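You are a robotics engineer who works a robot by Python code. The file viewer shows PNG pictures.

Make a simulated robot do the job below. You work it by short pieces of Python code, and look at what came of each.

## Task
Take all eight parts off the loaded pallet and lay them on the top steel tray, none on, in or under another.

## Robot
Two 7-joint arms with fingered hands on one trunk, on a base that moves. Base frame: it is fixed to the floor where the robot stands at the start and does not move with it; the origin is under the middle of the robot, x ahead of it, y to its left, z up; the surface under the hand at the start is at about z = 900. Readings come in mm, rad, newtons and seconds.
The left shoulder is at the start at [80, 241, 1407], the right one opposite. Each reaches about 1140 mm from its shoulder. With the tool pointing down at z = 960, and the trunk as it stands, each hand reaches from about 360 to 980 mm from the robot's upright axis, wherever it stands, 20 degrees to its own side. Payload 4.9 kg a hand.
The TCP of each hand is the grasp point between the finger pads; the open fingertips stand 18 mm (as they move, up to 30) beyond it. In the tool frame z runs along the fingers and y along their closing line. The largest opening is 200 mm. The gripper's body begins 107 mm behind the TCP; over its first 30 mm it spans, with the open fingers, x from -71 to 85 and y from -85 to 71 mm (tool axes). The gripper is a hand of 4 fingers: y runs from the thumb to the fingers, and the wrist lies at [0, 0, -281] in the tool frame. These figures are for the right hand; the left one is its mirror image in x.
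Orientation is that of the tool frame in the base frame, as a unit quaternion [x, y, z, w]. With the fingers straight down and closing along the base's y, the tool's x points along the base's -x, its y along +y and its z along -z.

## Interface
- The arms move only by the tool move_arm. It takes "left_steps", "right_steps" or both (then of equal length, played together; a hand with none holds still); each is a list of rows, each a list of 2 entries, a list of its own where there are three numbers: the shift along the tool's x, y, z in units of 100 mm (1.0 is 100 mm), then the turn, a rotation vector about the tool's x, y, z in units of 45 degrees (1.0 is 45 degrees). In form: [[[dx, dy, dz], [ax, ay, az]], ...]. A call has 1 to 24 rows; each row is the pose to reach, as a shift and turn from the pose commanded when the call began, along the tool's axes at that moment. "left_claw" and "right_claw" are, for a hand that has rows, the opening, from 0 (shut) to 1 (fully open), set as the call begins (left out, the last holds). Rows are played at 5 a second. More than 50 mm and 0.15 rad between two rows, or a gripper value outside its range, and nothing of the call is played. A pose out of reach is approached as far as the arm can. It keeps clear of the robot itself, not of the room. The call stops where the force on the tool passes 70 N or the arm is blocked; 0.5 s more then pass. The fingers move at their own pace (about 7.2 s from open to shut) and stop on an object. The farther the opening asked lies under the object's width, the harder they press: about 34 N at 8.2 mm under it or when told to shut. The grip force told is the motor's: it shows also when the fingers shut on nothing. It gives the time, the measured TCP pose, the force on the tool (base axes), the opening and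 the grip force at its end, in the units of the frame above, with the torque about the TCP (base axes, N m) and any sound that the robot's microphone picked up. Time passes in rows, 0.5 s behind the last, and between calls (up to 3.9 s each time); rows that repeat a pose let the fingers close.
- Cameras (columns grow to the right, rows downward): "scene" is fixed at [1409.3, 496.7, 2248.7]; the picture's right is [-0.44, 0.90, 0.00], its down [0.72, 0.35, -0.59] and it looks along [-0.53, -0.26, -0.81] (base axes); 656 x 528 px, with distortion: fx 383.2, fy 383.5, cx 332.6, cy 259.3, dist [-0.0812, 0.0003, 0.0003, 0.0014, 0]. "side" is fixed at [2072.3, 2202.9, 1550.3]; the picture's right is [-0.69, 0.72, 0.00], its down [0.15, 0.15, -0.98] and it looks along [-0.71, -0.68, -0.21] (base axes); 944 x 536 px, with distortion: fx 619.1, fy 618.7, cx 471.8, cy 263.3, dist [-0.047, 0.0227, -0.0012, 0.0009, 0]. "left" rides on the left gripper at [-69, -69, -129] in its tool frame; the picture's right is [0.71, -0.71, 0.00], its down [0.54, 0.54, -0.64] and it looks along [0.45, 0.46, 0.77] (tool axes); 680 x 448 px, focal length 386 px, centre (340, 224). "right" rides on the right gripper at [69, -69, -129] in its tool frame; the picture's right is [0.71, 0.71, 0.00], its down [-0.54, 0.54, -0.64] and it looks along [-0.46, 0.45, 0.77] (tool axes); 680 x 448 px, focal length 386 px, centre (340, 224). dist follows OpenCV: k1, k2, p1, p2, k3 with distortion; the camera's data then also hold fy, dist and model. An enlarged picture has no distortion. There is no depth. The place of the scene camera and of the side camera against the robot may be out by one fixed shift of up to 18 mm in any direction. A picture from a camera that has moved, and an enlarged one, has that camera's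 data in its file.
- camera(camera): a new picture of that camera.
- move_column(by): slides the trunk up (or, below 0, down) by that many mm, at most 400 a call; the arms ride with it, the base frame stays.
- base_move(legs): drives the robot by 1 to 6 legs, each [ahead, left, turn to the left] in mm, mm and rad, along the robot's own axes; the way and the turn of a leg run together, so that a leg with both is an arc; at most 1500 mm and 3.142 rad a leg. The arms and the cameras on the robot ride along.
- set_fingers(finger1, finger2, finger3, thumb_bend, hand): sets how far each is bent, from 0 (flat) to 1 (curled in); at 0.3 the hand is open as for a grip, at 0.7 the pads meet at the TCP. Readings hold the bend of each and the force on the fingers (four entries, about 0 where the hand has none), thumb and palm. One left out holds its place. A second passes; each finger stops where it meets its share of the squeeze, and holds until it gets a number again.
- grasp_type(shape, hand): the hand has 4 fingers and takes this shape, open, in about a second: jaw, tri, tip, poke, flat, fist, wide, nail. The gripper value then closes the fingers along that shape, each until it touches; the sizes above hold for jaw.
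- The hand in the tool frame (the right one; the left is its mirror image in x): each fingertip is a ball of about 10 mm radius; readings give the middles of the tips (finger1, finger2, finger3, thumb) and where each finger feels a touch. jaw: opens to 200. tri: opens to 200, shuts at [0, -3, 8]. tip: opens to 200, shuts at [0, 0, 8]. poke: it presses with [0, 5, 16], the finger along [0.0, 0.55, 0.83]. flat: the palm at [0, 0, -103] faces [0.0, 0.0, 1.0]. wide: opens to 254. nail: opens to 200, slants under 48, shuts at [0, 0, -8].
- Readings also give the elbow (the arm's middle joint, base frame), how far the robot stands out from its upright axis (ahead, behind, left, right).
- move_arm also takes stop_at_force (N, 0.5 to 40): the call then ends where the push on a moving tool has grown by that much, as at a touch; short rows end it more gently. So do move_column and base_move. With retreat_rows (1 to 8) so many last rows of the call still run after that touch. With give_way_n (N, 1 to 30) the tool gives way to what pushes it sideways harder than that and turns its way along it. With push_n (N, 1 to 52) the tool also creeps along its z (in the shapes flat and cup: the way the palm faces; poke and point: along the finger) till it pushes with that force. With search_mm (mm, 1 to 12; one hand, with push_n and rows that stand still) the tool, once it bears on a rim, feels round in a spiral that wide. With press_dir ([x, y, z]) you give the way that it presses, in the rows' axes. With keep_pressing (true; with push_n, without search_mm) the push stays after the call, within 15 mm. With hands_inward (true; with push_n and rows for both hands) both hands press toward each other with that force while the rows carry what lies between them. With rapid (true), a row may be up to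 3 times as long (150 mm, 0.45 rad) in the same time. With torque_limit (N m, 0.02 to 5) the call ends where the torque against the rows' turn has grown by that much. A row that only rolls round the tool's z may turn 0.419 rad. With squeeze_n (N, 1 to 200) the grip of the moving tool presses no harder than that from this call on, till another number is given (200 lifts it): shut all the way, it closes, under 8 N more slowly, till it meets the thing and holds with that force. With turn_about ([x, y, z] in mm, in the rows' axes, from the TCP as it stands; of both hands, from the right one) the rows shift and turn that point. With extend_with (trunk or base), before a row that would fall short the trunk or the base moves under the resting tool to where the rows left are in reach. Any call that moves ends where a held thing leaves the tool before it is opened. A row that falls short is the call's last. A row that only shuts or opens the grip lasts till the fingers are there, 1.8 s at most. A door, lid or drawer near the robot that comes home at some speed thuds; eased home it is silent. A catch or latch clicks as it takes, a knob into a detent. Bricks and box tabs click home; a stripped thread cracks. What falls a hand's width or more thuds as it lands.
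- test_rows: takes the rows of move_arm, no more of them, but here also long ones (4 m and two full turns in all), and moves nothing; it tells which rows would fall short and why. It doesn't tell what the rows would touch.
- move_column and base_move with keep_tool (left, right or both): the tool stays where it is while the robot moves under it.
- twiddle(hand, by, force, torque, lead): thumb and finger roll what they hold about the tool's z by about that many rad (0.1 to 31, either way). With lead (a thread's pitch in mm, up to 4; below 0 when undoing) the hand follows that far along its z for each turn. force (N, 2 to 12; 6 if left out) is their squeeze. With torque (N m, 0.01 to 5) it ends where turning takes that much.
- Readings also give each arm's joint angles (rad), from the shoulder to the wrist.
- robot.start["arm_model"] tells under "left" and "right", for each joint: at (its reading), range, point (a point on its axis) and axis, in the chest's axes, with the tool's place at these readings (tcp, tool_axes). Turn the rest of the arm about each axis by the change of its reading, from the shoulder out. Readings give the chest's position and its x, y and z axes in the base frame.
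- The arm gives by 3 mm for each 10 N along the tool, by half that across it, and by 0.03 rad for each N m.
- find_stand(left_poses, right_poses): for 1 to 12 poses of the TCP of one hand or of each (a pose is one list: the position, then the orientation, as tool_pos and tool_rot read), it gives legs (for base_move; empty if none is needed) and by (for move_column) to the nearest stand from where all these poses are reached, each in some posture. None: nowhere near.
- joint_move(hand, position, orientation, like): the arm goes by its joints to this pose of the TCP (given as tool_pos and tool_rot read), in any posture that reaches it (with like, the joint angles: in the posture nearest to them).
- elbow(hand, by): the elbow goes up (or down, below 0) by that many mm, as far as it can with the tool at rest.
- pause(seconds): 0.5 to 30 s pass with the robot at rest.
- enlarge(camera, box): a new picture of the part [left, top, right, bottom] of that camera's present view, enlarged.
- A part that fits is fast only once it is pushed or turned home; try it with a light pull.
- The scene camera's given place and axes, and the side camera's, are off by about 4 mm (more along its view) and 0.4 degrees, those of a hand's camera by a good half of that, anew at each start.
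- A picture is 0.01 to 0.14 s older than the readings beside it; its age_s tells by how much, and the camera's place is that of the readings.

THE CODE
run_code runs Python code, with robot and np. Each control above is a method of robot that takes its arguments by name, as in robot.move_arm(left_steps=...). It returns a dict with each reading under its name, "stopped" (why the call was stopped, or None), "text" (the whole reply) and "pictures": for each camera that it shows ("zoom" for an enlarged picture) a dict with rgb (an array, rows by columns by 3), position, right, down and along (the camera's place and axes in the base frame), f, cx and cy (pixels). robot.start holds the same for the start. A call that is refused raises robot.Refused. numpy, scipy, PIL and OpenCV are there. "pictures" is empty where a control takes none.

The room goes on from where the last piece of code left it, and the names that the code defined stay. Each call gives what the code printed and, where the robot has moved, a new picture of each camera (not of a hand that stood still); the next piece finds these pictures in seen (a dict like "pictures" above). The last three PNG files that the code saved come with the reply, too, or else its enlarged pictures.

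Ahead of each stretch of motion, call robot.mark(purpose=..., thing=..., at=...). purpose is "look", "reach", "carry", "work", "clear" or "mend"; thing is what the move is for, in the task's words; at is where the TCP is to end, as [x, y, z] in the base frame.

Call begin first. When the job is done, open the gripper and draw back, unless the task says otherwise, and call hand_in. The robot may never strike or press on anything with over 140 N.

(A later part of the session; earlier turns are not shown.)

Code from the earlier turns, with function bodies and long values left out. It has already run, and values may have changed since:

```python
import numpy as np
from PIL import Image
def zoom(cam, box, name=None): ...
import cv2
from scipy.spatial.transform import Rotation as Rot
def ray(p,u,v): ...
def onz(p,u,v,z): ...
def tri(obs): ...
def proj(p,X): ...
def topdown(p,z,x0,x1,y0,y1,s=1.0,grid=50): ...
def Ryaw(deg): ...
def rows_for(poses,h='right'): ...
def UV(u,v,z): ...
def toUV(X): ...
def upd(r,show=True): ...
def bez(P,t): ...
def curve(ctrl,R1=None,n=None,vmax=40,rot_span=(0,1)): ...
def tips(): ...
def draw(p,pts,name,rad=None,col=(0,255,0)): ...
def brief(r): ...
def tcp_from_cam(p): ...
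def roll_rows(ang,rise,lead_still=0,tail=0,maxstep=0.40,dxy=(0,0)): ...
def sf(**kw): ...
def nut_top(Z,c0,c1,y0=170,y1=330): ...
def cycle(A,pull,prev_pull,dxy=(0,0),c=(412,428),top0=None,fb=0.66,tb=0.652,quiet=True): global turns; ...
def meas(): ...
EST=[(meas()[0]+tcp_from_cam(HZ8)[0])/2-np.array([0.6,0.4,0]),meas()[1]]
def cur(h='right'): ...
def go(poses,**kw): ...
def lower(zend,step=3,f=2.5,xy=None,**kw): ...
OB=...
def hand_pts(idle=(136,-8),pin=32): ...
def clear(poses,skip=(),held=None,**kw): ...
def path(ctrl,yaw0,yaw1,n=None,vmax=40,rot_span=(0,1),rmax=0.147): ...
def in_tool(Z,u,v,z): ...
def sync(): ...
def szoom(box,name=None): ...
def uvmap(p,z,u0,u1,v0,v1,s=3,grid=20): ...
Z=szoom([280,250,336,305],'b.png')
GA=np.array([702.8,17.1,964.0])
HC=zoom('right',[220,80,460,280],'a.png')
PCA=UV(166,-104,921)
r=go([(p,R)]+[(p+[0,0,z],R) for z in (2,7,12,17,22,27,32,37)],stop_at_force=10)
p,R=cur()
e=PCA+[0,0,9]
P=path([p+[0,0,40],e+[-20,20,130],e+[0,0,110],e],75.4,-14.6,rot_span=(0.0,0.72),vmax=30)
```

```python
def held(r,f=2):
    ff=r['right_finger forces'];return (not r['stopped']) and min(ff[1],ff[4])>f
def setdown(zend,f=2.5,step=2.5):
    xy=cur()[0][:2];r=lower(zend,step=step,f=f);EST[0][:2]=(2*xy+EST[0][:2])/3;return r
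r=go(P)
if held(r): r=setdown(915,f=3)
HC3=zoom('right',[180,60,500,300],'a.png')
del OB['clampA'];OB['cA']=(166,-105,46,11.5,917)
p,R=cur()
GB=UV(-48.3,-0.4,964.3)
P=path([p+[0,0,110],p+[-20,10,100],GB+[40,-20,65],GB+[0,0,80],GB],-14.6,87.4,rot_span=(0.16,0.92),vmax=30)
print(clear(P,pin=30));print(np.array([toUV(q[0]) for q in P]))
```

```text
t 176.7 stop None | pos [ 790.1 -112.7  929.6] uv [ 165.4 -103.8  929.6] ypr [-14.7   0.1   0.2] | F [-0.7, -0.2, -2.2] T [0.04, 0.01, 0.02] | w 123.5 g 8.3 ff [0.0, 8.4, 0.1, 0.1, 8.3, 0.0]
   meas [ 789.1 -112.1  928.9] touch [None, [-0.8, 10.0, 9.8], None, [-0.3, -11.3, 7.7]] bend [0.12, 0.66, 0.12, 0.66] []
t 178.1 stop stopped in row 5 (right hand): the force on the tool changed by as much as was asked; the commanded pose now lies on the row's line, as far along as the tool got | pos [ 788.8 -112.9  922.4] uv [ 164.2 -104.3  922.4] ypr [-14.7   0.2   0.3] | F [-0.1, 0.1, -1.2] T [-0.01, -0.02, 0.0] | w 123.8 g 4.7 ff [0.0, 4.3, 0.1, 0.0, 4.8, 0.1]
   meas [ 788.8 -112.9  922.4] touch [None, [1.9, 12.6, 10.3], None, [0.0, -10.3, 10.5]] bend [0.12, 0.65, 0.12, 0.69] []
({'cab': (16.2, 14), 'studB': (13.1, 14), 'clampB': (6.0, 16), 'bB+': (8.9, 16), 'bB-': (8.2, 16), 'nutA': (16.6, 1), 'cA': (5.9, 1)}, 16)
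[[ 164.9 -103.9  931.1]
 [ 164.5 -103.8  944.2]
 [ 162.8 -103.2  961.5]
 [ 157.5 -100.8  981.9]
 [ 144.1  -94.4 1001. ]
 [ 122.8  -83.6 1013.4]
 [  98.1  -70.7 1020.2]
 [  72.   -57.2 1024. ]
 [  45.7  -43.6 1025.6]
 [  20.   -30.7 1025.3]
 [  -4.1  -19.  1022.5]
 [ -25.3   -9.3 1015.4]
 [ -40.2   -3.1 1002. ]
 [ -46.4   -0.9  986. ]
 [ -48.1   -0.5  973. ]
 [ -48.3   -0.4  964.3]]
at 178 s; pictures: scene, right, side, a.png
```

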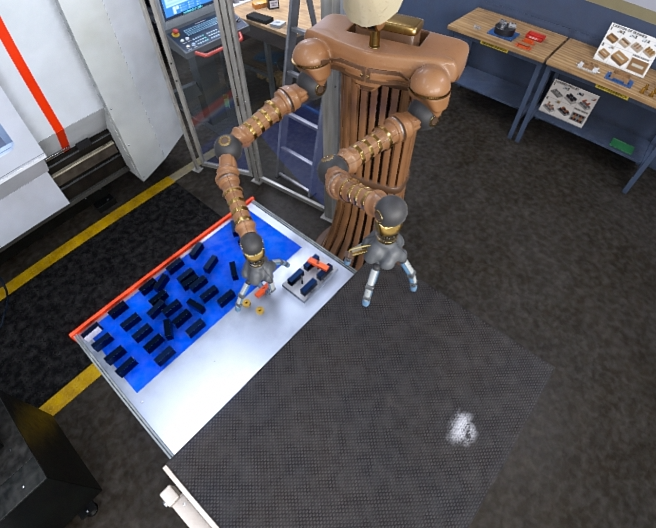

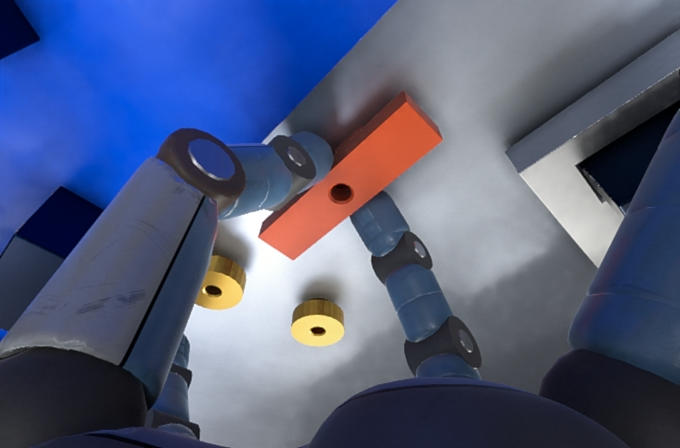

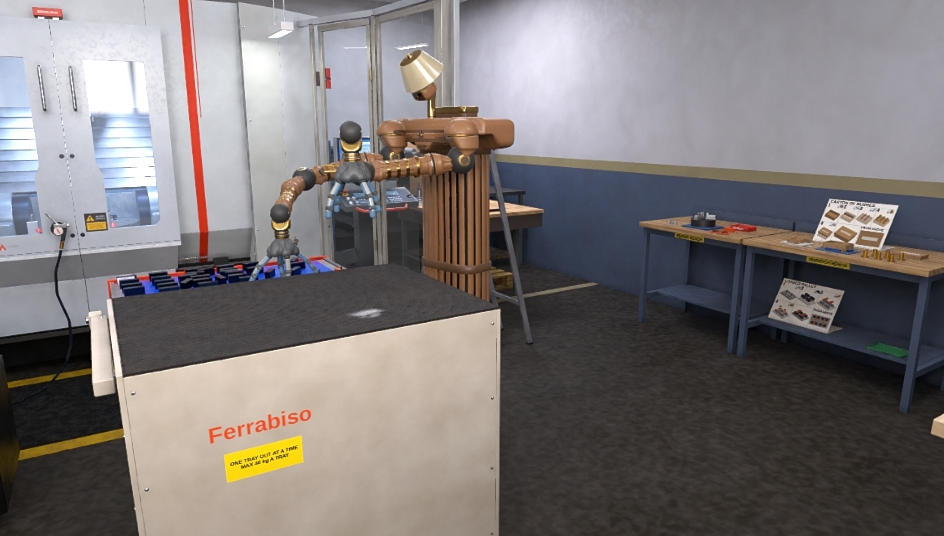

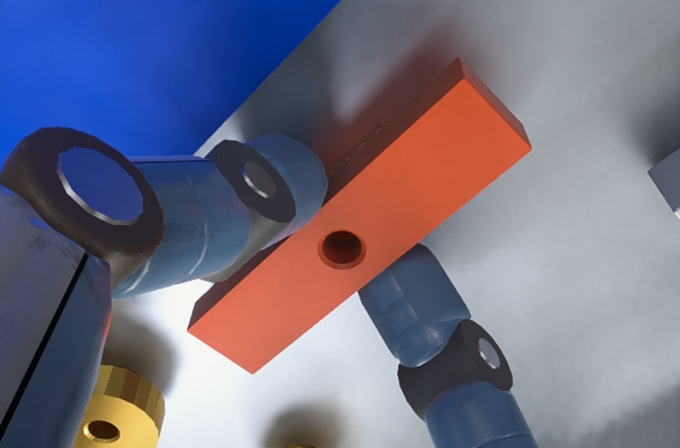

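```python
robot.mark(purpose="clear",thing="far clamp, laid on the tray",at=list(cur()[0]))
sf(finger2=0.622,thumb_bend=0.622)
robot.mark(purpose="reach",thing="near clamp on the loaded pallet",at=list(GB))
r=go(P)
HC4=zoom('right',[220,80,460,280],'a.png');print(tcp_from_cam(HC4))
if not r['stopped'] and max(r['right_finger forces'])<0.5 and np.linalg.norm(meas()[0]-GB)<3.5:
    PCB=UV(-52,-104,921)
    robot.mark(purpose="carry",thing="near clamp, to the top steel tray",at=list(PCB))
    r=sf(finger2=0.685,thumb_bend=0.678)
    p,R=cur()
    r=go([(p+[0,0,z],R) for z in (0.5,3,8,13,18,23,28,33,37)],stop_at_force=10)
    HC5=zoom('right',[220,80,460,280],'b.png')
    p,R=cur();e=PCB+[0,0,9]
    P=path([p+[0,0,30],e+[0,20,115],e+[0,0,100],e],87.4,-14.6,rot_span=(0.0,0.74),vmax=30)
    print(clear(P,skip=('clampB',),pin=20,held=(46,11.5,22)));print(np.array([toUV(q[0]) for q in P]))
zoom('scene',[225,240,345,335],'c.png')
```

```text
t 179.4 stop None | pos [ 789.7 -112.8  922.4] uv [ 165.  -104.   922.4] ypr [-14.7   0.2   0.3] | F [-0.3, -0.8, -0.5] T [-0.01, -0.03, 0.0] | w 125.5 g 0.1 ff [0.0, 0.1, 0.1, 0.0, 0.0, 0.0]
   tips [[136.1, 0.5, -8.2], [-0.1, 29.6, 8.2], [-135.6, 0.3, -8.0], [0.3, -30.0, 8.7]] touch None
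t 183.1 stop None | pos [609.4  42.2 964.8] uv [-48.5   0.6 964.8] ypr [87.5  0.  -0.1] | F [0.0, 0.7, -0.4] T [0.0, -0.03, -0.01] | w 125.4 g 0.1 ff [0.0, 0.0, 0.0, 0.0, 0.0, 0.1]
   meas [609.6  44.  965.6] touch None bend [0.12, 0.62, 0.12, 0.62] []
(array([608.3,  43.1, 964.6]), array([87.6,  0. , -0.1]))
t 184.4 stop None | pos [609.4  42.2 964.8] uv [-48.5   0.6 964.8] ypr [87.5  0.  -0.1] | F [0.1, 0.5, 0.0] T [0.02, 0.06, -0.01] | w 123.6 g 8.0 ff [0.0, 7.7, 0.1, 0.0, 8.6, 0.1]
   tips [[136.1, 0.5, -8.2], [0.6, 18.5, 11.1], [-135.6, 0.3, -8.0], [0.1, -19.0, 9.2]] touch [None, [-0.2, 11.2, 11.0], None, [-0.9, -11.2, 9.3]]
t 186.7 stop None | pos [ 609.4   42.4 1001.2] uv [ -48.6    0.8 1001.2] ypr [87.5 -0.1 -0.1] | F [-0.7, 0.7, -1.6] T [0.0, 0.04, 0.02] | w 123.6 g 8.4 ff [0.1, 8.8, 0.1, 0.0, 8.7, 0.0]
   meas [ 609.2   42.8 1000.2] touch [None, [0.3, 10.7, 10.3], None, [-0.3, -10.7, 8.8]] bend [0.12, 0.66, 0.12, 0.67] []
({'plate': (7.7, 17), 'cab': (18.9, 1), 'studB': (8.7, 1), 'bB-': (6.8, 17)}, 17)
[[ -48.7    0.  1005.7]
 [ -49.    -3.2 1011.5]
 [ -49.5   -9.7 1017.5]
 [ -50.3  -19.2 1022.8]
 [ -51.1  -31.  1026.8]
 [ -52.   -44.6 1029.1]
 [ -52.7  -59.5 1028.7]
 [ -53.1  -74.3 1024.2]
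 [ -53.1  -86.6 1014.5]
 [ -52.9  -94.7 1001.3]
 [ -52.6  -99.3  987.1]
 [ -52.4 -101.7  973.5]
 [ -52.2 -103.   961. ]
 [ -52.1 -103.6  950.2]
 [ -52.  -103.9  941.3]
 [ -52.  -104.   934.5]
 [ -52.  -104.   930. ]]
at 187 s; pictures: scene, right, side, a.png, b.png, c.png
```

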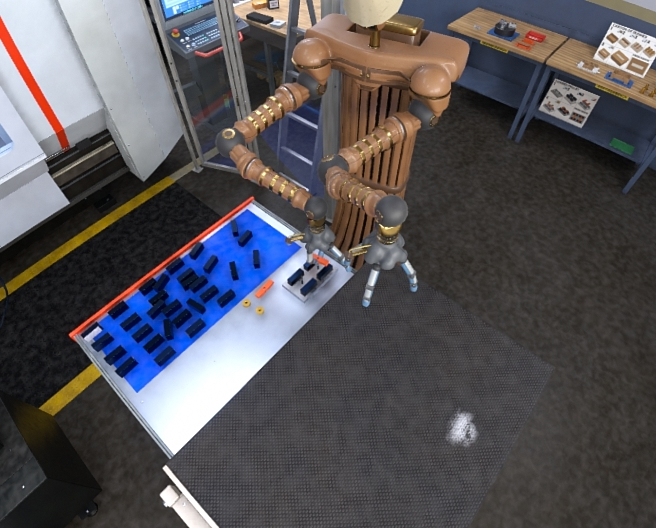

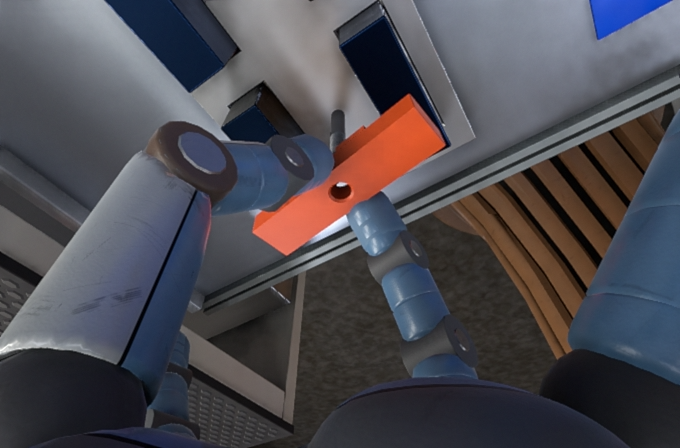

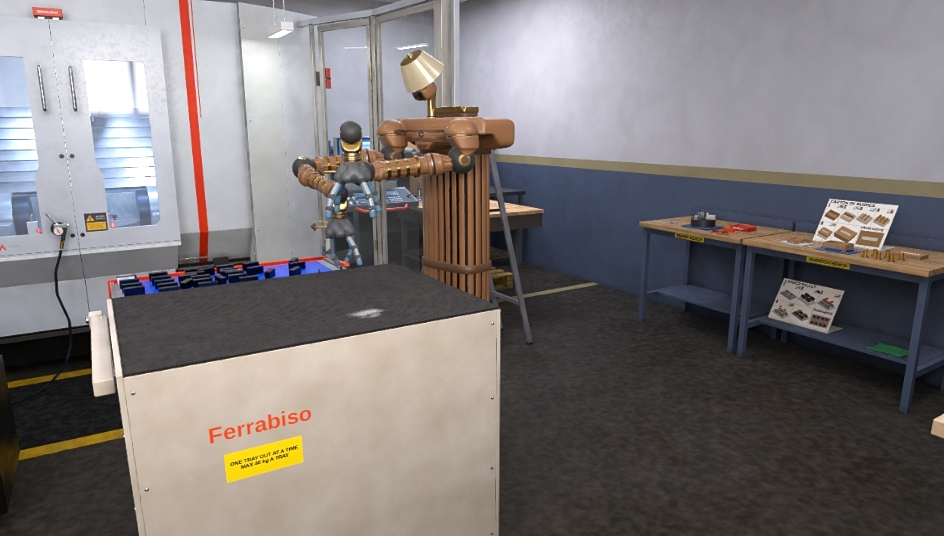

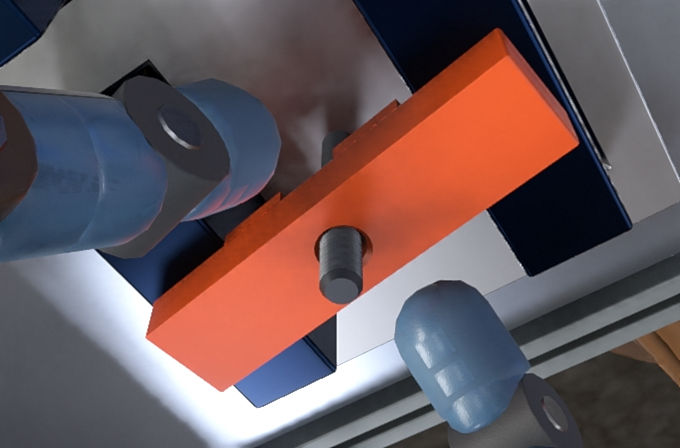

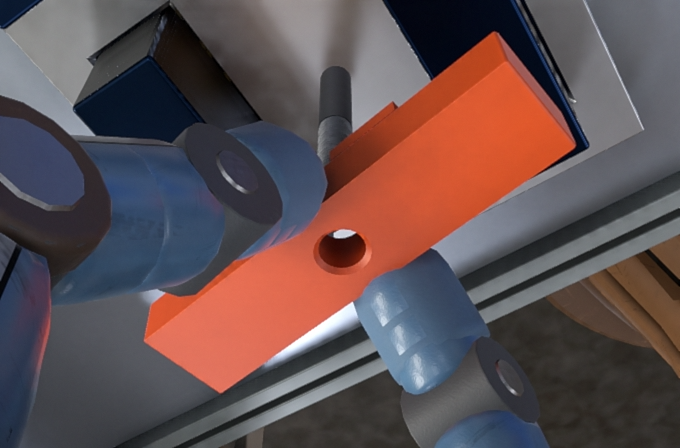

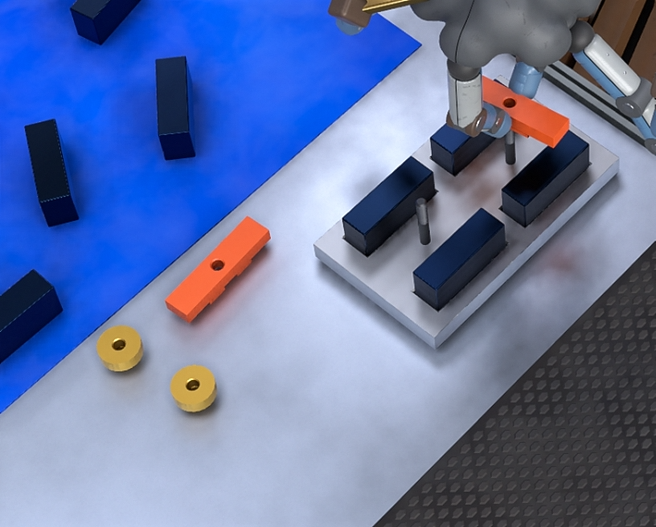

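```python
PCB=UV(-54,-115,921)
robot.mark(purpose="carry",thing="near clamp, to the top steel tray",at=list(PCB))
p,R=cur();e=PCB+[0,0,8]
P=path([p+[0,0,30],e+[0,20,115],e+[0,0,100],e],87.4,-14.6,rot_span=(0.0,0.76),vmax=30)
del OB['clampB']
c=clear(P,pin=20,held=(46,11.5,22));print(c)
assert min(v[0] for v in c[0].values())>6
r=go(P)
if held(r): r=setdown(915,f=3)
HC6=zoom('right',[180,60,500,300],'a.png')
OB['cB']=(-54,-115,46,11.5,917)
Z=szoom([262,230,342,305],'b.png');uvmap(Z,947,-110,110,-80,80,4).save('c.png')
```

```text
({'plate': (16.2, 16), 'cab': (19.0, 1), 'studB': (8.9, 1), 'bB-': (16.9, 16)}, 16)
t 190.3 stop None | pos [575.5 -68.5 928.9] uv [ -53.4 -115.1  928.9] ypr [-14.5   0.1   0. ] | F [0.9, -0.2, -2.6] T [0.02, 0.01, 0.0] | w 123.6 g 8.8 ff [0.0, 8.8, 0.0, 0.0, 8.8, 0.1]
   meas [576.5 -69.  928.6] touch [None, [0.8, 11.2, 10.1], None, [-0.2, -10.8, 8.8]] bend [0.12, 0.66, 0.12, 0.67] []
t 191.7 stop stopped in row 5 (right hand): the force on the tool changed by as much as was asked; the commanded pose now lies on the row's line, as far along as the tool got | pos [576.  -69.7 922.8] uv [ -52.6 -116.1  922.8] ypr [-14.5   0.1   0. ] | F [-1.1, -0.4, 0.1] T [-0.02, 0.01, 0.01] | w 123.6 g 3.8 ff [0.0, 3.2, 0.0, 0.0, 3.5, 0.0]
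   meas [576.  -69.7 922.8] touch [None, [-0.4, 10.9, 9.7], None, [0.2, -11.0, 8.8]] bend [0.12, 0.66, 0.12, 0.67] []
at 192 s; pictures: scene, right, side, a.png, b.png, c.png
```

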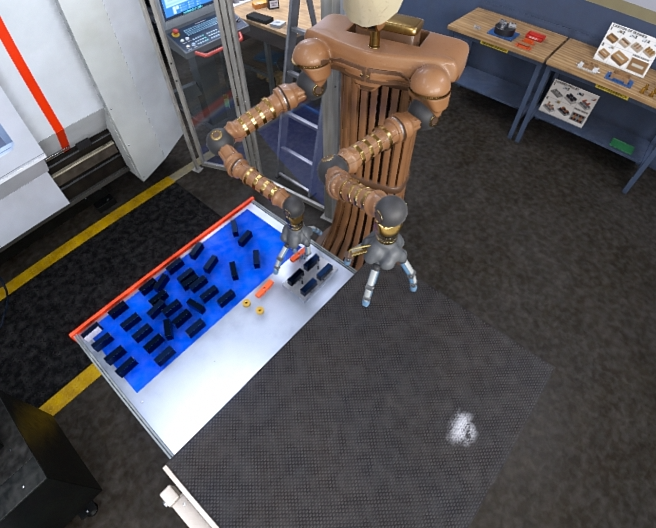

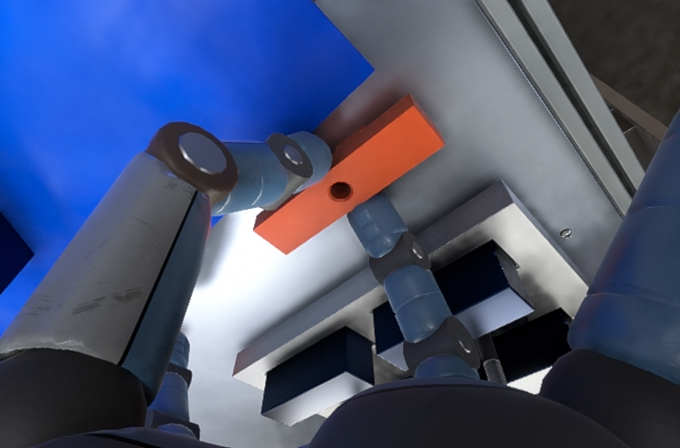

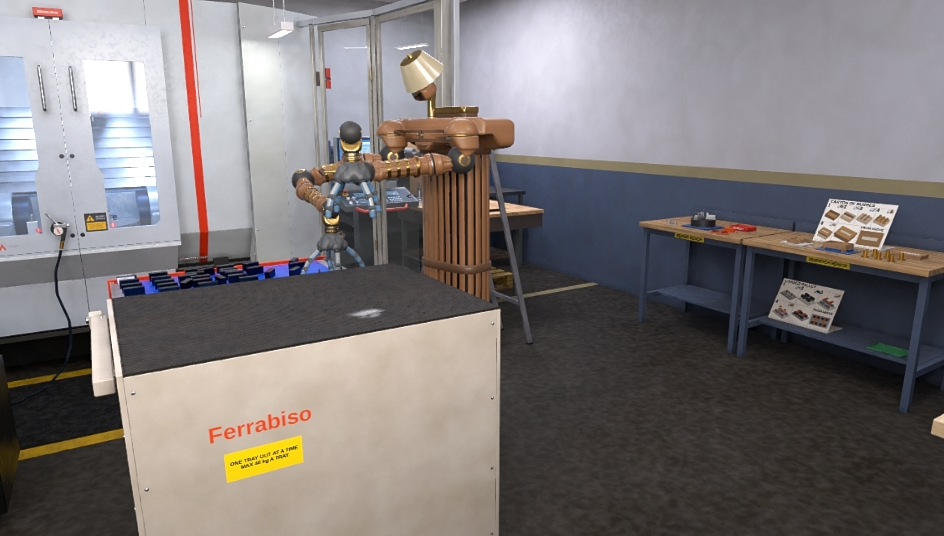

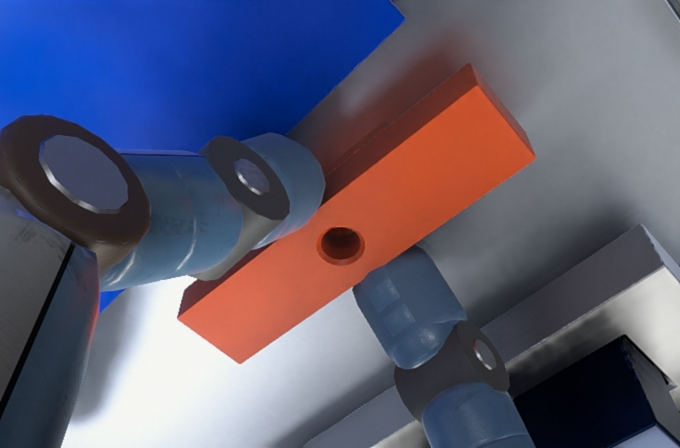

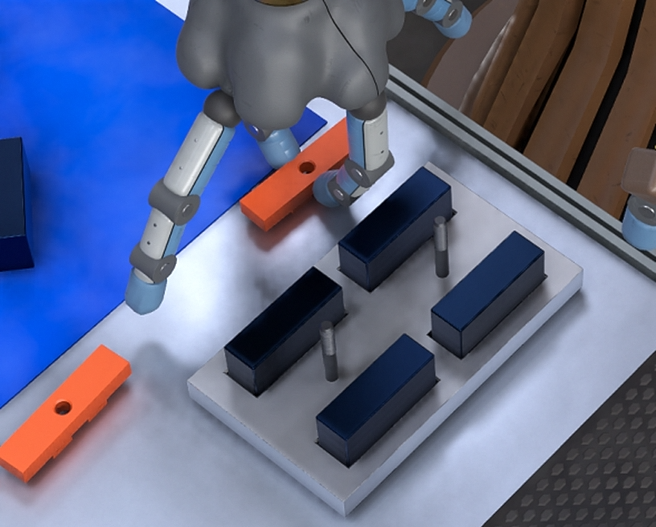

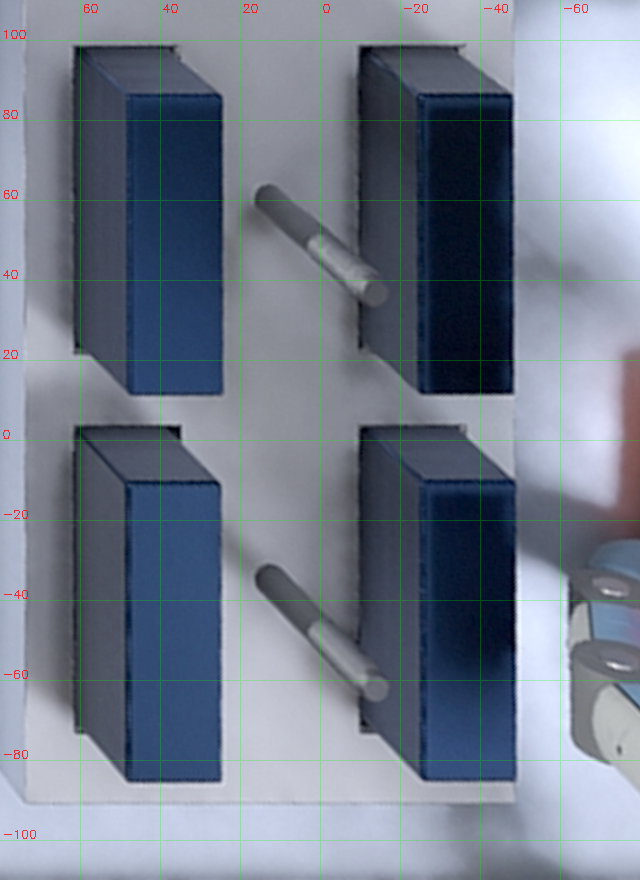

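```python
def hand_pts(idle=None,pin=32):
    P=[]
    for s in (1,-1):
        for y,z in [(0,9),(7,0),(15,-10),(20,-25),(24,-42),(24,-70)]:
            P.append([0,s*(pin+y),z])
            if idle is None: P.append([s*(pin+y),0,z])
        if idle is not None:
            for t in np.linspace(0,1,14): P.append([s*(idle[0]+(57-idle[0])*t),0,idle[1]+(-100-idle[1])*t])
    return np.array(P,float)
BL={'bA+':(48.8,36.5),'bA-':(48.8,-36.3),'bB+':(-47.7,36.8),'bB-':(-47.5,-36.8)}
YB=30.4
p,R=cur();G=UV(*BL['bA+'],945);e=G+[0,0,55]
P=path([p+[0,0,120],p+[0,0,110],e+[-10,-20,35],e+[0,0,25],e],-14.5,YB,rot_span=(0.3,0.95),n=21)
P=P[1:]
print(clear(P,pin=28,idle=(110,8)));print(clear(P[3:],pin=28,idle=(80,18)));print(np.array([toUV(q[0]) for q in P]))
robot.mark(purpose="clear",thing="near clamp, laid on the tray",at=list(p))
sf(finger1=0.572,finger3=0.572,finger2=0.63,thumb_bend=0.572)
robot.mark(purpose="reach",thing="far left block on the loaded pallet",at=list(G))
r=go(P);print(r['right_fingertips'])
sf(finger2=0.572)
HK=zoom('right',[180,0,500,240],'a.png')
```

```text
({'plate': (8.9, 1), 'rail': (0.4, 1), 'studA': (16.7, 20), 'bB-': (9.0, 1), 'cB': (4.6, 1)}, 20)
({'plate': (15.3, 1), 'rail': (-11.5, 1), 'studA': (16.7, 17), 'bB-': (13.2, 1), 'cB': (8.6, 1)}, 17)
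[[ -53.1 -115.4  934.9]
 [ -53.1 -115.4  944.1]
 [ -52.9 -115.2  955.2]
 [ -52.5 -114.6  968. ]
 [ -51.3 -113.   982.3]
 [ -48.6 -109.2  997.3]
 [ -42.8 -101.4 1011. ]
 [ -34.2  -89.4 1020.4]
 [ -24.1  -75.4 1025.7]
 [ -13.6  -60.6 1028.3]
 [  -3.3  -45.8 1029.4]
 [   6.7  -31.3 1029.3]
 [  16.1  -17.4 1028.5]
 [  24.8   -4.3 1026.9]
 [  32.5    7.7 1024.6]
 [  39.    18.3 1021.4]
 [  44.2   27.2 1017.1]
 [  47.5   33.4 1011.4]
 [  48.7   36.1 1005. ]
 [  48.8   36.5 1000. ]]
t 193.0 stop None | pos [575.7 -68.9 922.8] uv [ -53.2 -115.4  922.8] ypr [-14.5   0.1   0. ] | F [-3.2, 1.7, 4.8] T [0.12, 0.56, -0.05] | w 86.4 g 2.7 ff [6.4, 0.0, 0.0, 0.1, 0.1, 0.0]
   tips [[91.8, 0.2, 11.2], [-0.3, 26.9, 7.8], [-77.9, -0.2, 11.8], [-0.6, -42.4, 7.2]] touch [[93.0, -0.4, 19.1], None, None, None]
t 197.5 stop None | pos [ 712.8   52.6 1000.9] uv [  48.9   36.7 1000.9] ypr [30.2  0.   0.1] | F [0.6, 0.7, 0.3] T [0.02, 0.02, 0.0] | w 69.9 g 0.2 ff [0.0, 0.1, 0.0, 0.0, 0.1, 0.0]
   meas [ 713.    52.8 1002.5] touch None bend [0.44, 0.63, 0.57, 0.57] []
[[73.6, -1.3, 13.1], [-0.3, 26.9, 7.8], [-41.8, 0.4, 8.4], [-0.6, -42.4, 7.2]]
t 198.4 stop None | pos [ 712.8   52.6 1000.9] uv [  48.9   36.7 1000.9] ypr [30.2  0.   0.1] | F [0.1, 0.4, -0.3] T [-0.01, -0.01, 0.0] | w 69.9 g 0.1 ff [0.0, 0.1, 0.0, 0.0, 0.0, 0.1]
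   tips [[73.6, -1.3, 13.1], [-0.2, 42.6, 8.3], [-41.8, 0.4, 8.4], [-0.6, -42.4, 7.2]] touch None
at 198 s; pictures: scene, right, side, a.png
```

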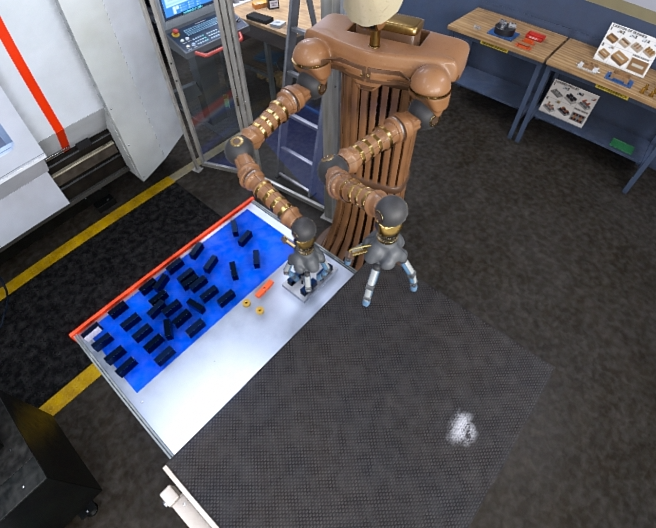

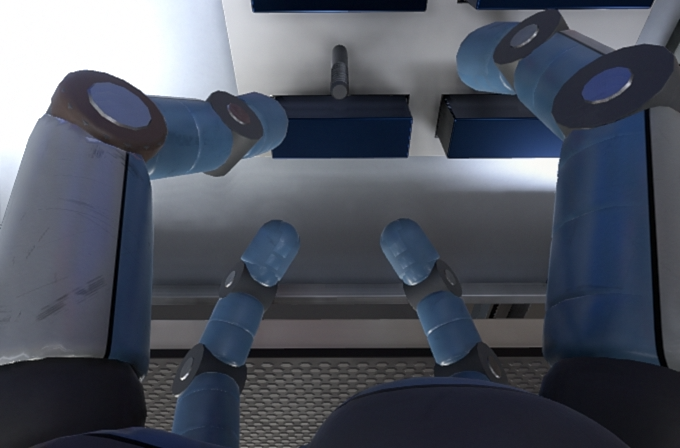

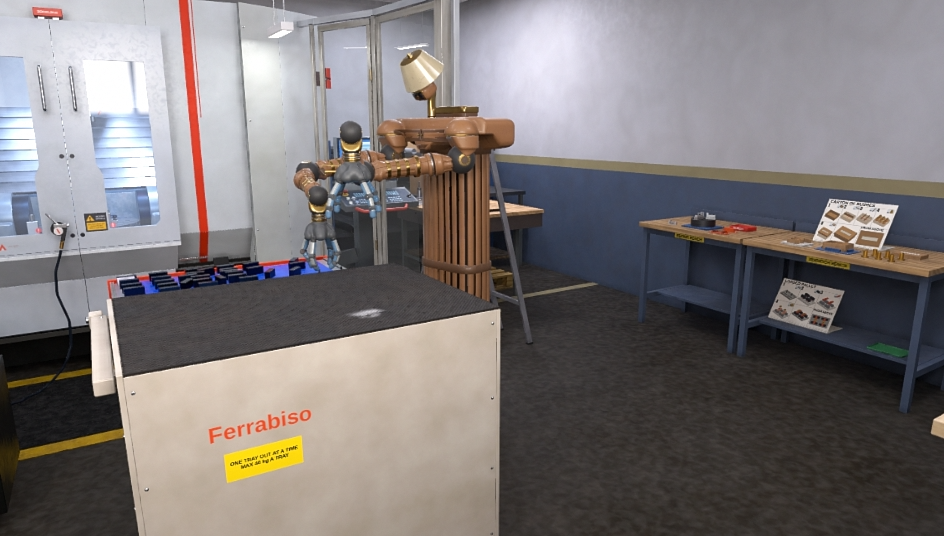

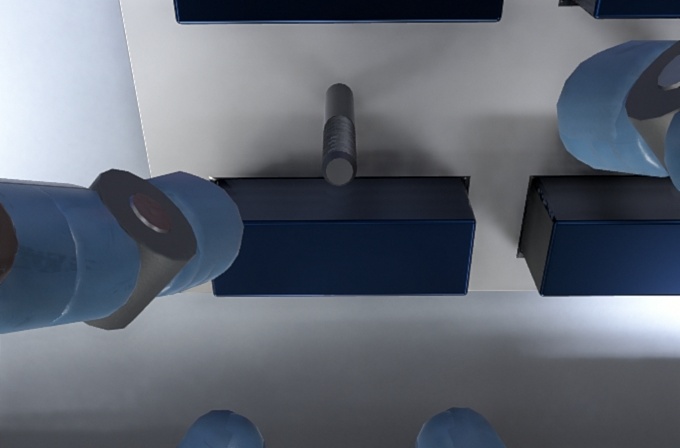

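```python
print(toUV(onz(HK,475,222,947)),toUV(onz(HK,468,295,947)),toUV(onz(HK,213,295,947)))
r=sf(finger1=0.572)
P=path([G+[0,0,25],G],YB,YB,n=7)
print(clear(P,pin=42))
if abs(r['right_fingertips'][0][0])<50:
    r=go(P);print(r['right_fingertips'])
HK2=zoom('right',[180,80,500,300],'a.png')
zoom('scene',[262,230,342,305],'b.png')
```

```text
[ 11.8  22.8 947. ] [ 11.3  45.2 947. ] [ 85.   44.7 947. ]
t 199.3 stop None | pos [ 712.8   52.6 1000.9] uv [  48.9   36.7 1000.9] ypr [30.2  0.   0.1] | F [0.4, -0.2, 0.1] T [0.0, -0.01, 0.0] | w 45.9 g 0.0 ff [0.0, 0.0, 0.0, 0.1, 0.0, 0.0]
   tips [[42.5, 0.2, 8.5], [-0.2, 42.6, 8.3], [-41.8, 0.4, 8.4], [-0.6, -42.4, 7.2]] touch None
({'plate': (6.5, 7), 'studA': (13.6, 7), 'bA+': (6.2, 7), 'bA-': (10.8, 7), 'bB-': (18.0, 7)}, 7)
t 201.0 stop None | pos [712.2  52.3 945.4] uv [ 48.4  36.3 945.4] ypr [30.5  0.1 -0. ] | F [-0.5, -0.7, -0.2] T [-0.02, -0.01, 0.01] | w 45.8 g 0.1 ff [0.0, 0.0, 0.1, 0.1, 0.0, 0.1]
   meas [711.3  52.1 946.1] touch None bend [0.57, 0.57, 0.57, 0.57] []
[[42.5, 0.2, 8.5], [-0.2, 42.6, 8.3], [-41.8, 0.4, 8.4], [-0.6, -42.4, 7.2]]
at 201 s; pictures: scene, right, side, a.png, b.png
```

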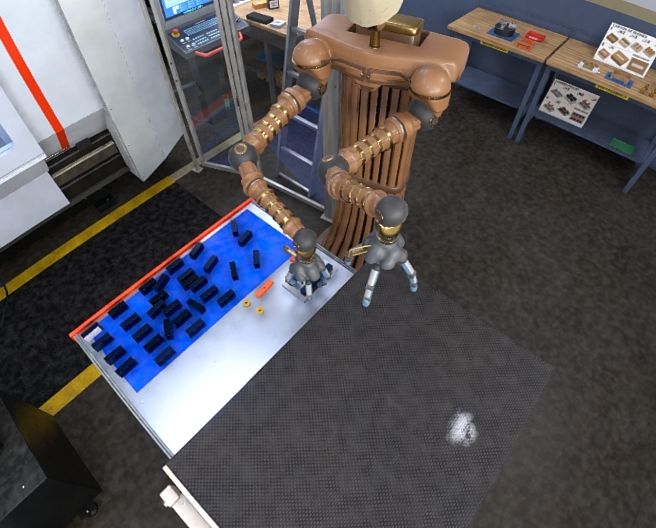

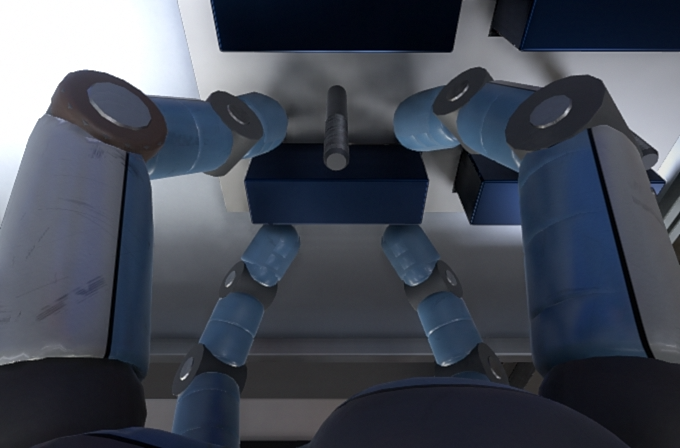

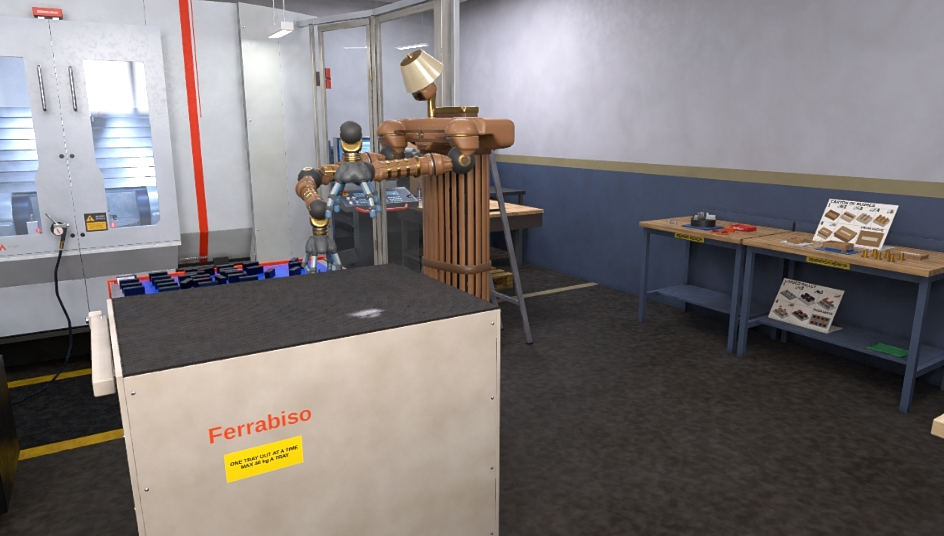

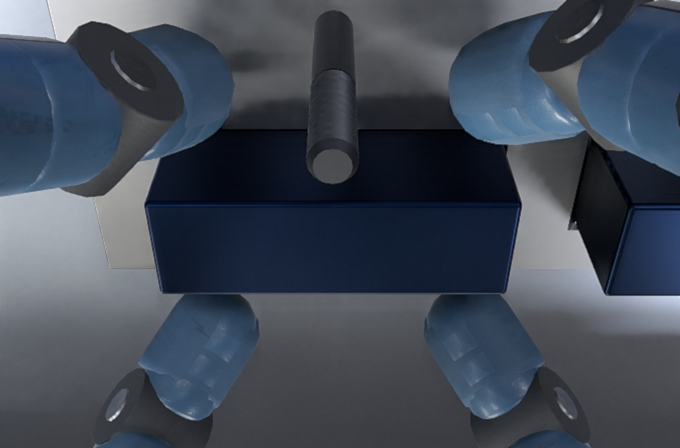

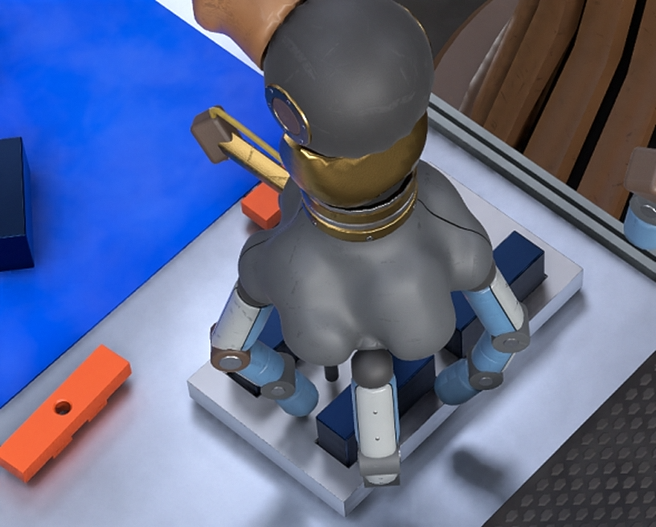

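```python
PL=UV(168,84,934)
robot.mark(purpose="carry",thing="far left block, to the top steel tray",at=list(PL))
r=sf(finger1=0.65,finger2=0.65,finger3=0.65,thumb_bend=0.648)
HK3=zoom('right',[180,80,500,300],'a.png')
```

```text
t 202.3 stop None | pos [712.2  52.3 945.4] uv [ 48.4  36.3 945.4] ypr [30.5  0.1 -0. ] | F [0.4, -0.1, 1.6] T [0.01, 0.0, -0.06] | w 19.5 g 14.6 ff [5.6, 6.6, 7.6, 0.0, 8.9, 0.0]
   tips [[24.5, -1.2, 8.6], [-2.0, 26.6, 10.9], [-27.9, 0.7, 10.9], [-0.2, -24.7, 9.4]] touch [[20.6, 4.1, 9.3], [4.2, 21.6, 10.9], [-22.8, -3.9, 10.7], [-4.4, -20.1, 8.5]]
at 202 s; pictures: scene, right, side, a.png
```

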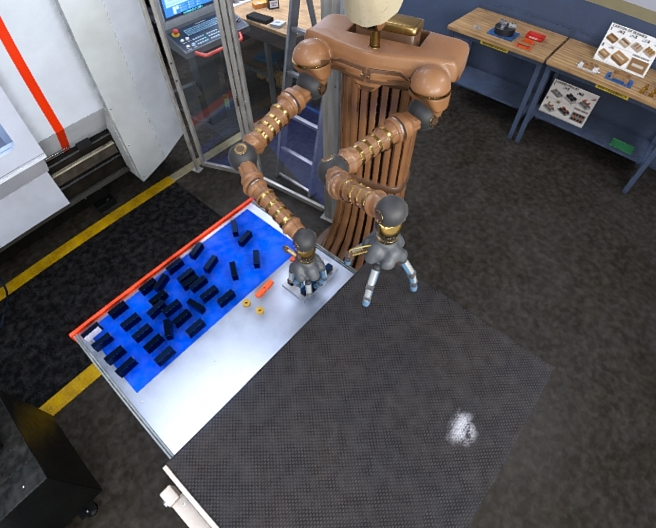

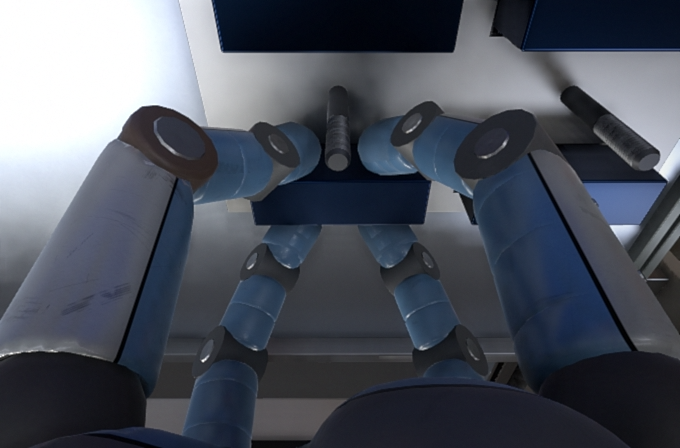

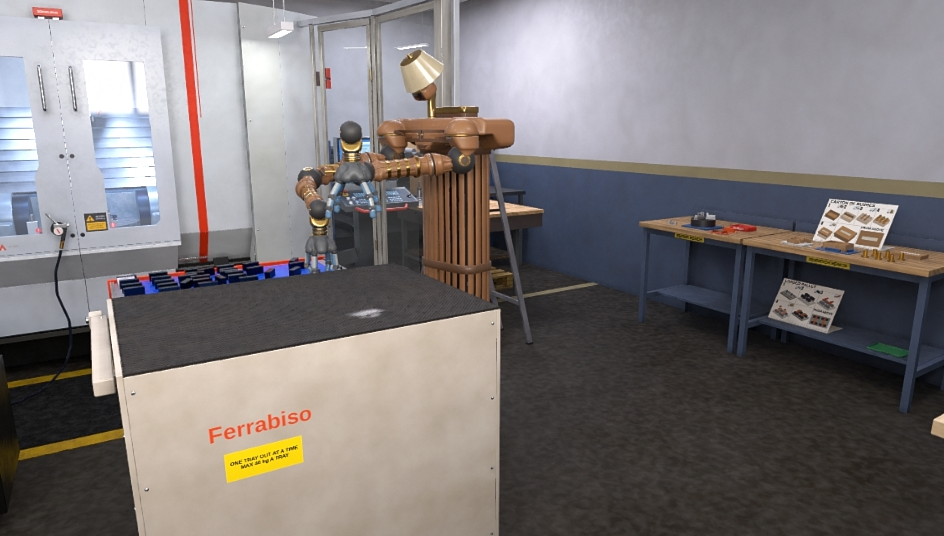

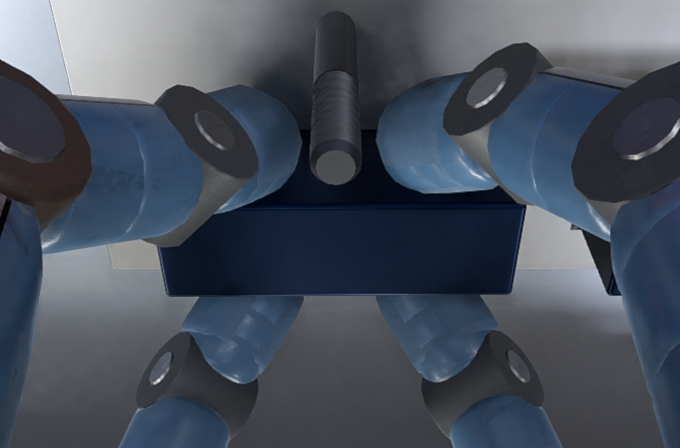

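```python
def arch(target,ztop,yaw0,yaw1,vmax=28,rad=22,first=None):
    # straight up, rounded corners, across, straight down
    p0,R0_=cur();t=np.array(target,float);d=t[:2]-p0[:2];L=np.linalg.norm(d);u=np.r_[d/L,0];rh=min(L/2,2.5*rad)
    a=np.r_[p0[:2],ztop];b=np.r_[t[:2],ztop];k=np.linspace(0,1,60);Zv=np.array([0,0,1.])
    r0=min(rad,ztop-p0[2]);r1=min(rad,ztop-t[2])
    C=np.vstack([bez([p0,a-r0*Zv],k),bez([a-r0*Zv,a,a+rh*u],k),bez([a+rh*u,b-rh*u],k),bez([b-rh*u,b,b-r1*Zv],k),bez([b-r1*Zv,t],k)])
    s=np.r_[0,np.cumsum(np.linalg.norm(np.diff(C,axis=0),axis=1)+1e-9)]
    E=(Ryaw(yaw0).inv()*R0_).as_rotvec()
    for n in range(4,25):
        kk=np.arange(1,n+1)/n;e=0.75*(0.5-0.5*np.cos(np.pi*kk))+0.25*kk
        if np.diff(np.r_[0,e]).max()*s[-1]<=vmax: break
    Pp=np.stack([np.interp(e*s[-1],s,C[:,i]) for i in range(3)],1)
    return [(Pp[i],Ryaw(yaw0+(yaw1-yaw0)*e[i])*Rot.from_rotvec(E*(1-kk[i]))) for i in range(n)]
def held4(r):
    ff=r['right_finger forces'];return (not r['stopped']) and min(ff[0]+ff[4],ff[1]+ff[2])>7 and r['right_ft_force'][2]<-2.5
del OB['bA+']
p,R=cur()
r=go([(p+[0,0,z],R) for z in (2,7,12,17)],stop_at_force=15)
HK4=zoom('right',[180,80,500,300],'a.png')
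P=arch(PL+[0,0,11],1017,YB,YB)
c=clear(P,pin=26);print(c);print(np.array([toUV(q[0]) for q in P]))
if held4(r) and min(v[0] for v in c[0].values())>4:
    r=go(P)
HK5=zoom('right',[180,80,500,300],'b.png')
```

```text
t 203.6 stop None | pos [712.   52.3 962.7] uv [ 48.3  36.2 962.7] ypr [30.6  0.1 -0. ] | F [-0.5, -0.3, -0.6] T [-0.03, 0.0, 0.03] | w 20.3 g 23.3 ff [11.7, 12.0, 11.1, 0.0, 11.4, 0.0]
   meas [711.8  52.3 963.2] touch [[19.9, 3.6, 8.3], [3.9, 20.8, 9.2], [-20.3, -2.8, 9.9], [-4.9, -20.6, 9.4]] bend [0.64, 0.63, 0.63, 0.65] []
({'studA': (8.2, 1)}, 12)
[[  48.3   36.2  970.4]
 [  48.3   36.2  983.9]
 [  49.9   36.9 1002.2]
 [  67.4   43.9 1013.7]
 [  91.1   53.3 1016.8]
 [ 116.3   63.4 1017. ]
 [ 141.5   73.4 1015.3]
 [ 163.5   82.2 1006.1]
 [ 168.    84.   984.8]
 [ 168.    84.   966.2]
 [ 168.    84.   952.8]
 [ 168.    84.   945. ]]
at 204 s; pictures: scene, right, side, a.png, b.png
```

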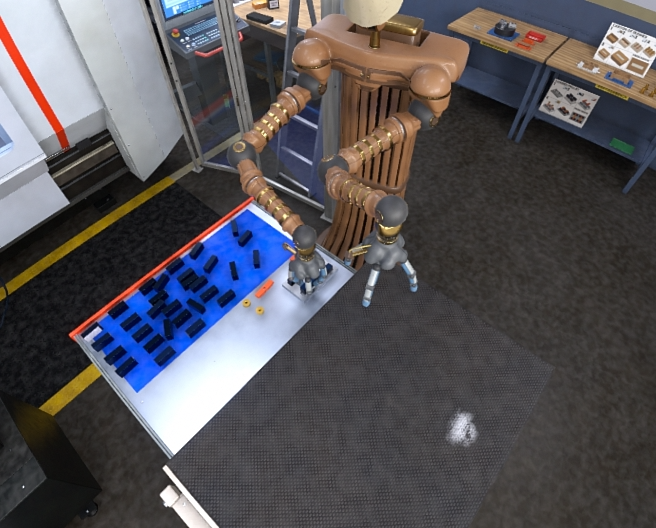

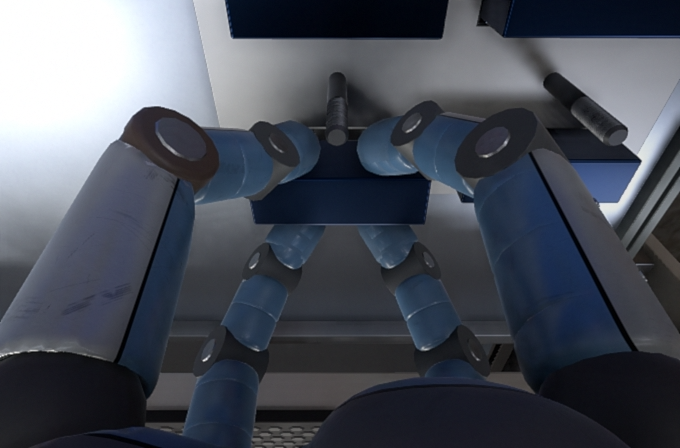

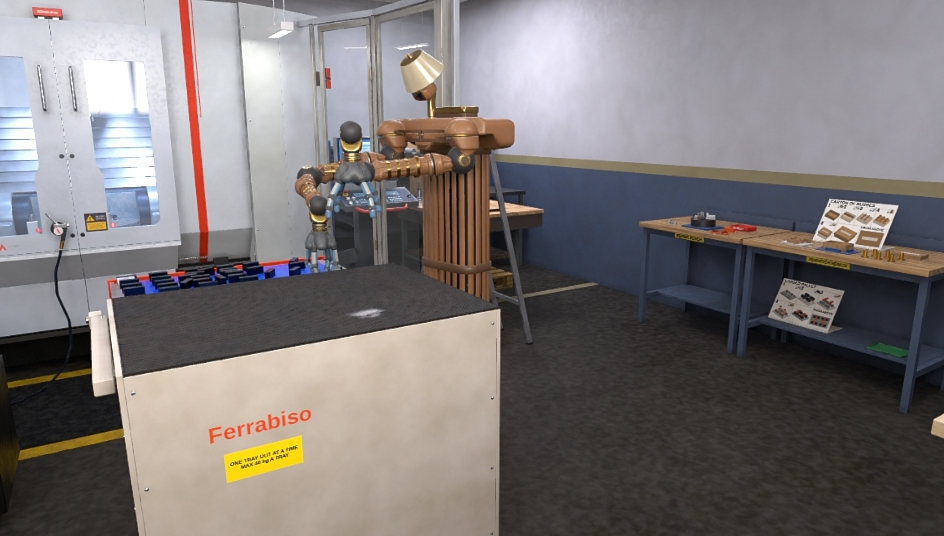

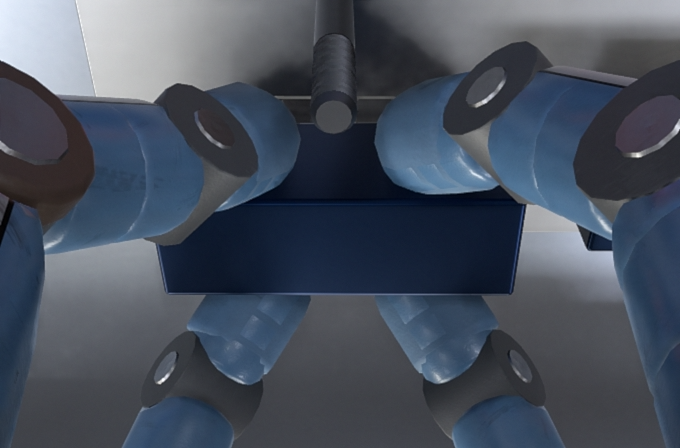

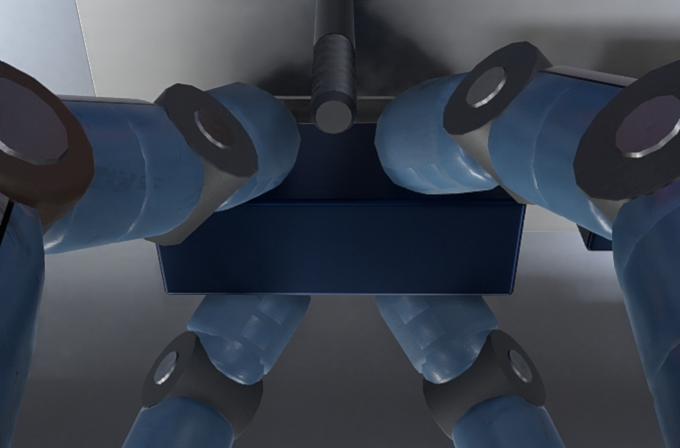

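```python
def held4(r):
    ff=r['right_finger forces'];return (not r['stopped']) and min(ff[0]+ff[4],ff[1]+ff[2])>7
r=go(P)
if held4(r): r=setdown(927,f=3)
HK6=zoom('right',[180,80,500,300],'a.png')
```

```text
t 206.9 stop None | pos [839.8  67.2 945. ] uv [168.1  82.8 945. ] ypr [30.3 -0.1  0. ] | F [0.9, 0.1, -1.7] T [-0.03, -0.01, 0.01] | w 20.3 g 22.9 ff [11.7, 12.0, 10.9, 0.0, 11.3, 0.1]
   meas [839.4  65.  945. ] touch [[19.8, 4.3, 8.7], [4.3, 21.0, 9.4], [-20.7, -3.4, 9.8], [-4.5, -20.6, 8.9]] bend [0.64, 0.63, 0.63, 0.65] []
t 208.8 stop stopped in row 7 (right hand): the force on the tool changed by as much as was asked; the commanded pose now lies on the row's line, as far along as the tool got | pos [840.1  66.8 934.1] uv [168.5  82.5 934.1] ypr [30.2 -0.1  0. ] | F [-0.4, -0.1, 0.5] T [0.01, 0.03, 0.03] | w 20.2 g 22.4 ff [10.7, 8.4, 13.7, 0.0, 11.9, 0.0]
   meas [840.1  66.8 934.1] touch [[18.9, 3.8, 8.8], [3.3, 20.6, 9.8], [-21.6, -3.7, 9.4], [-5.3, -21.2, 7.7]] bend [0.64, 0.63, 0.63, 0.63] []
at 209 s; pictures: scene, right, side, a.png
```

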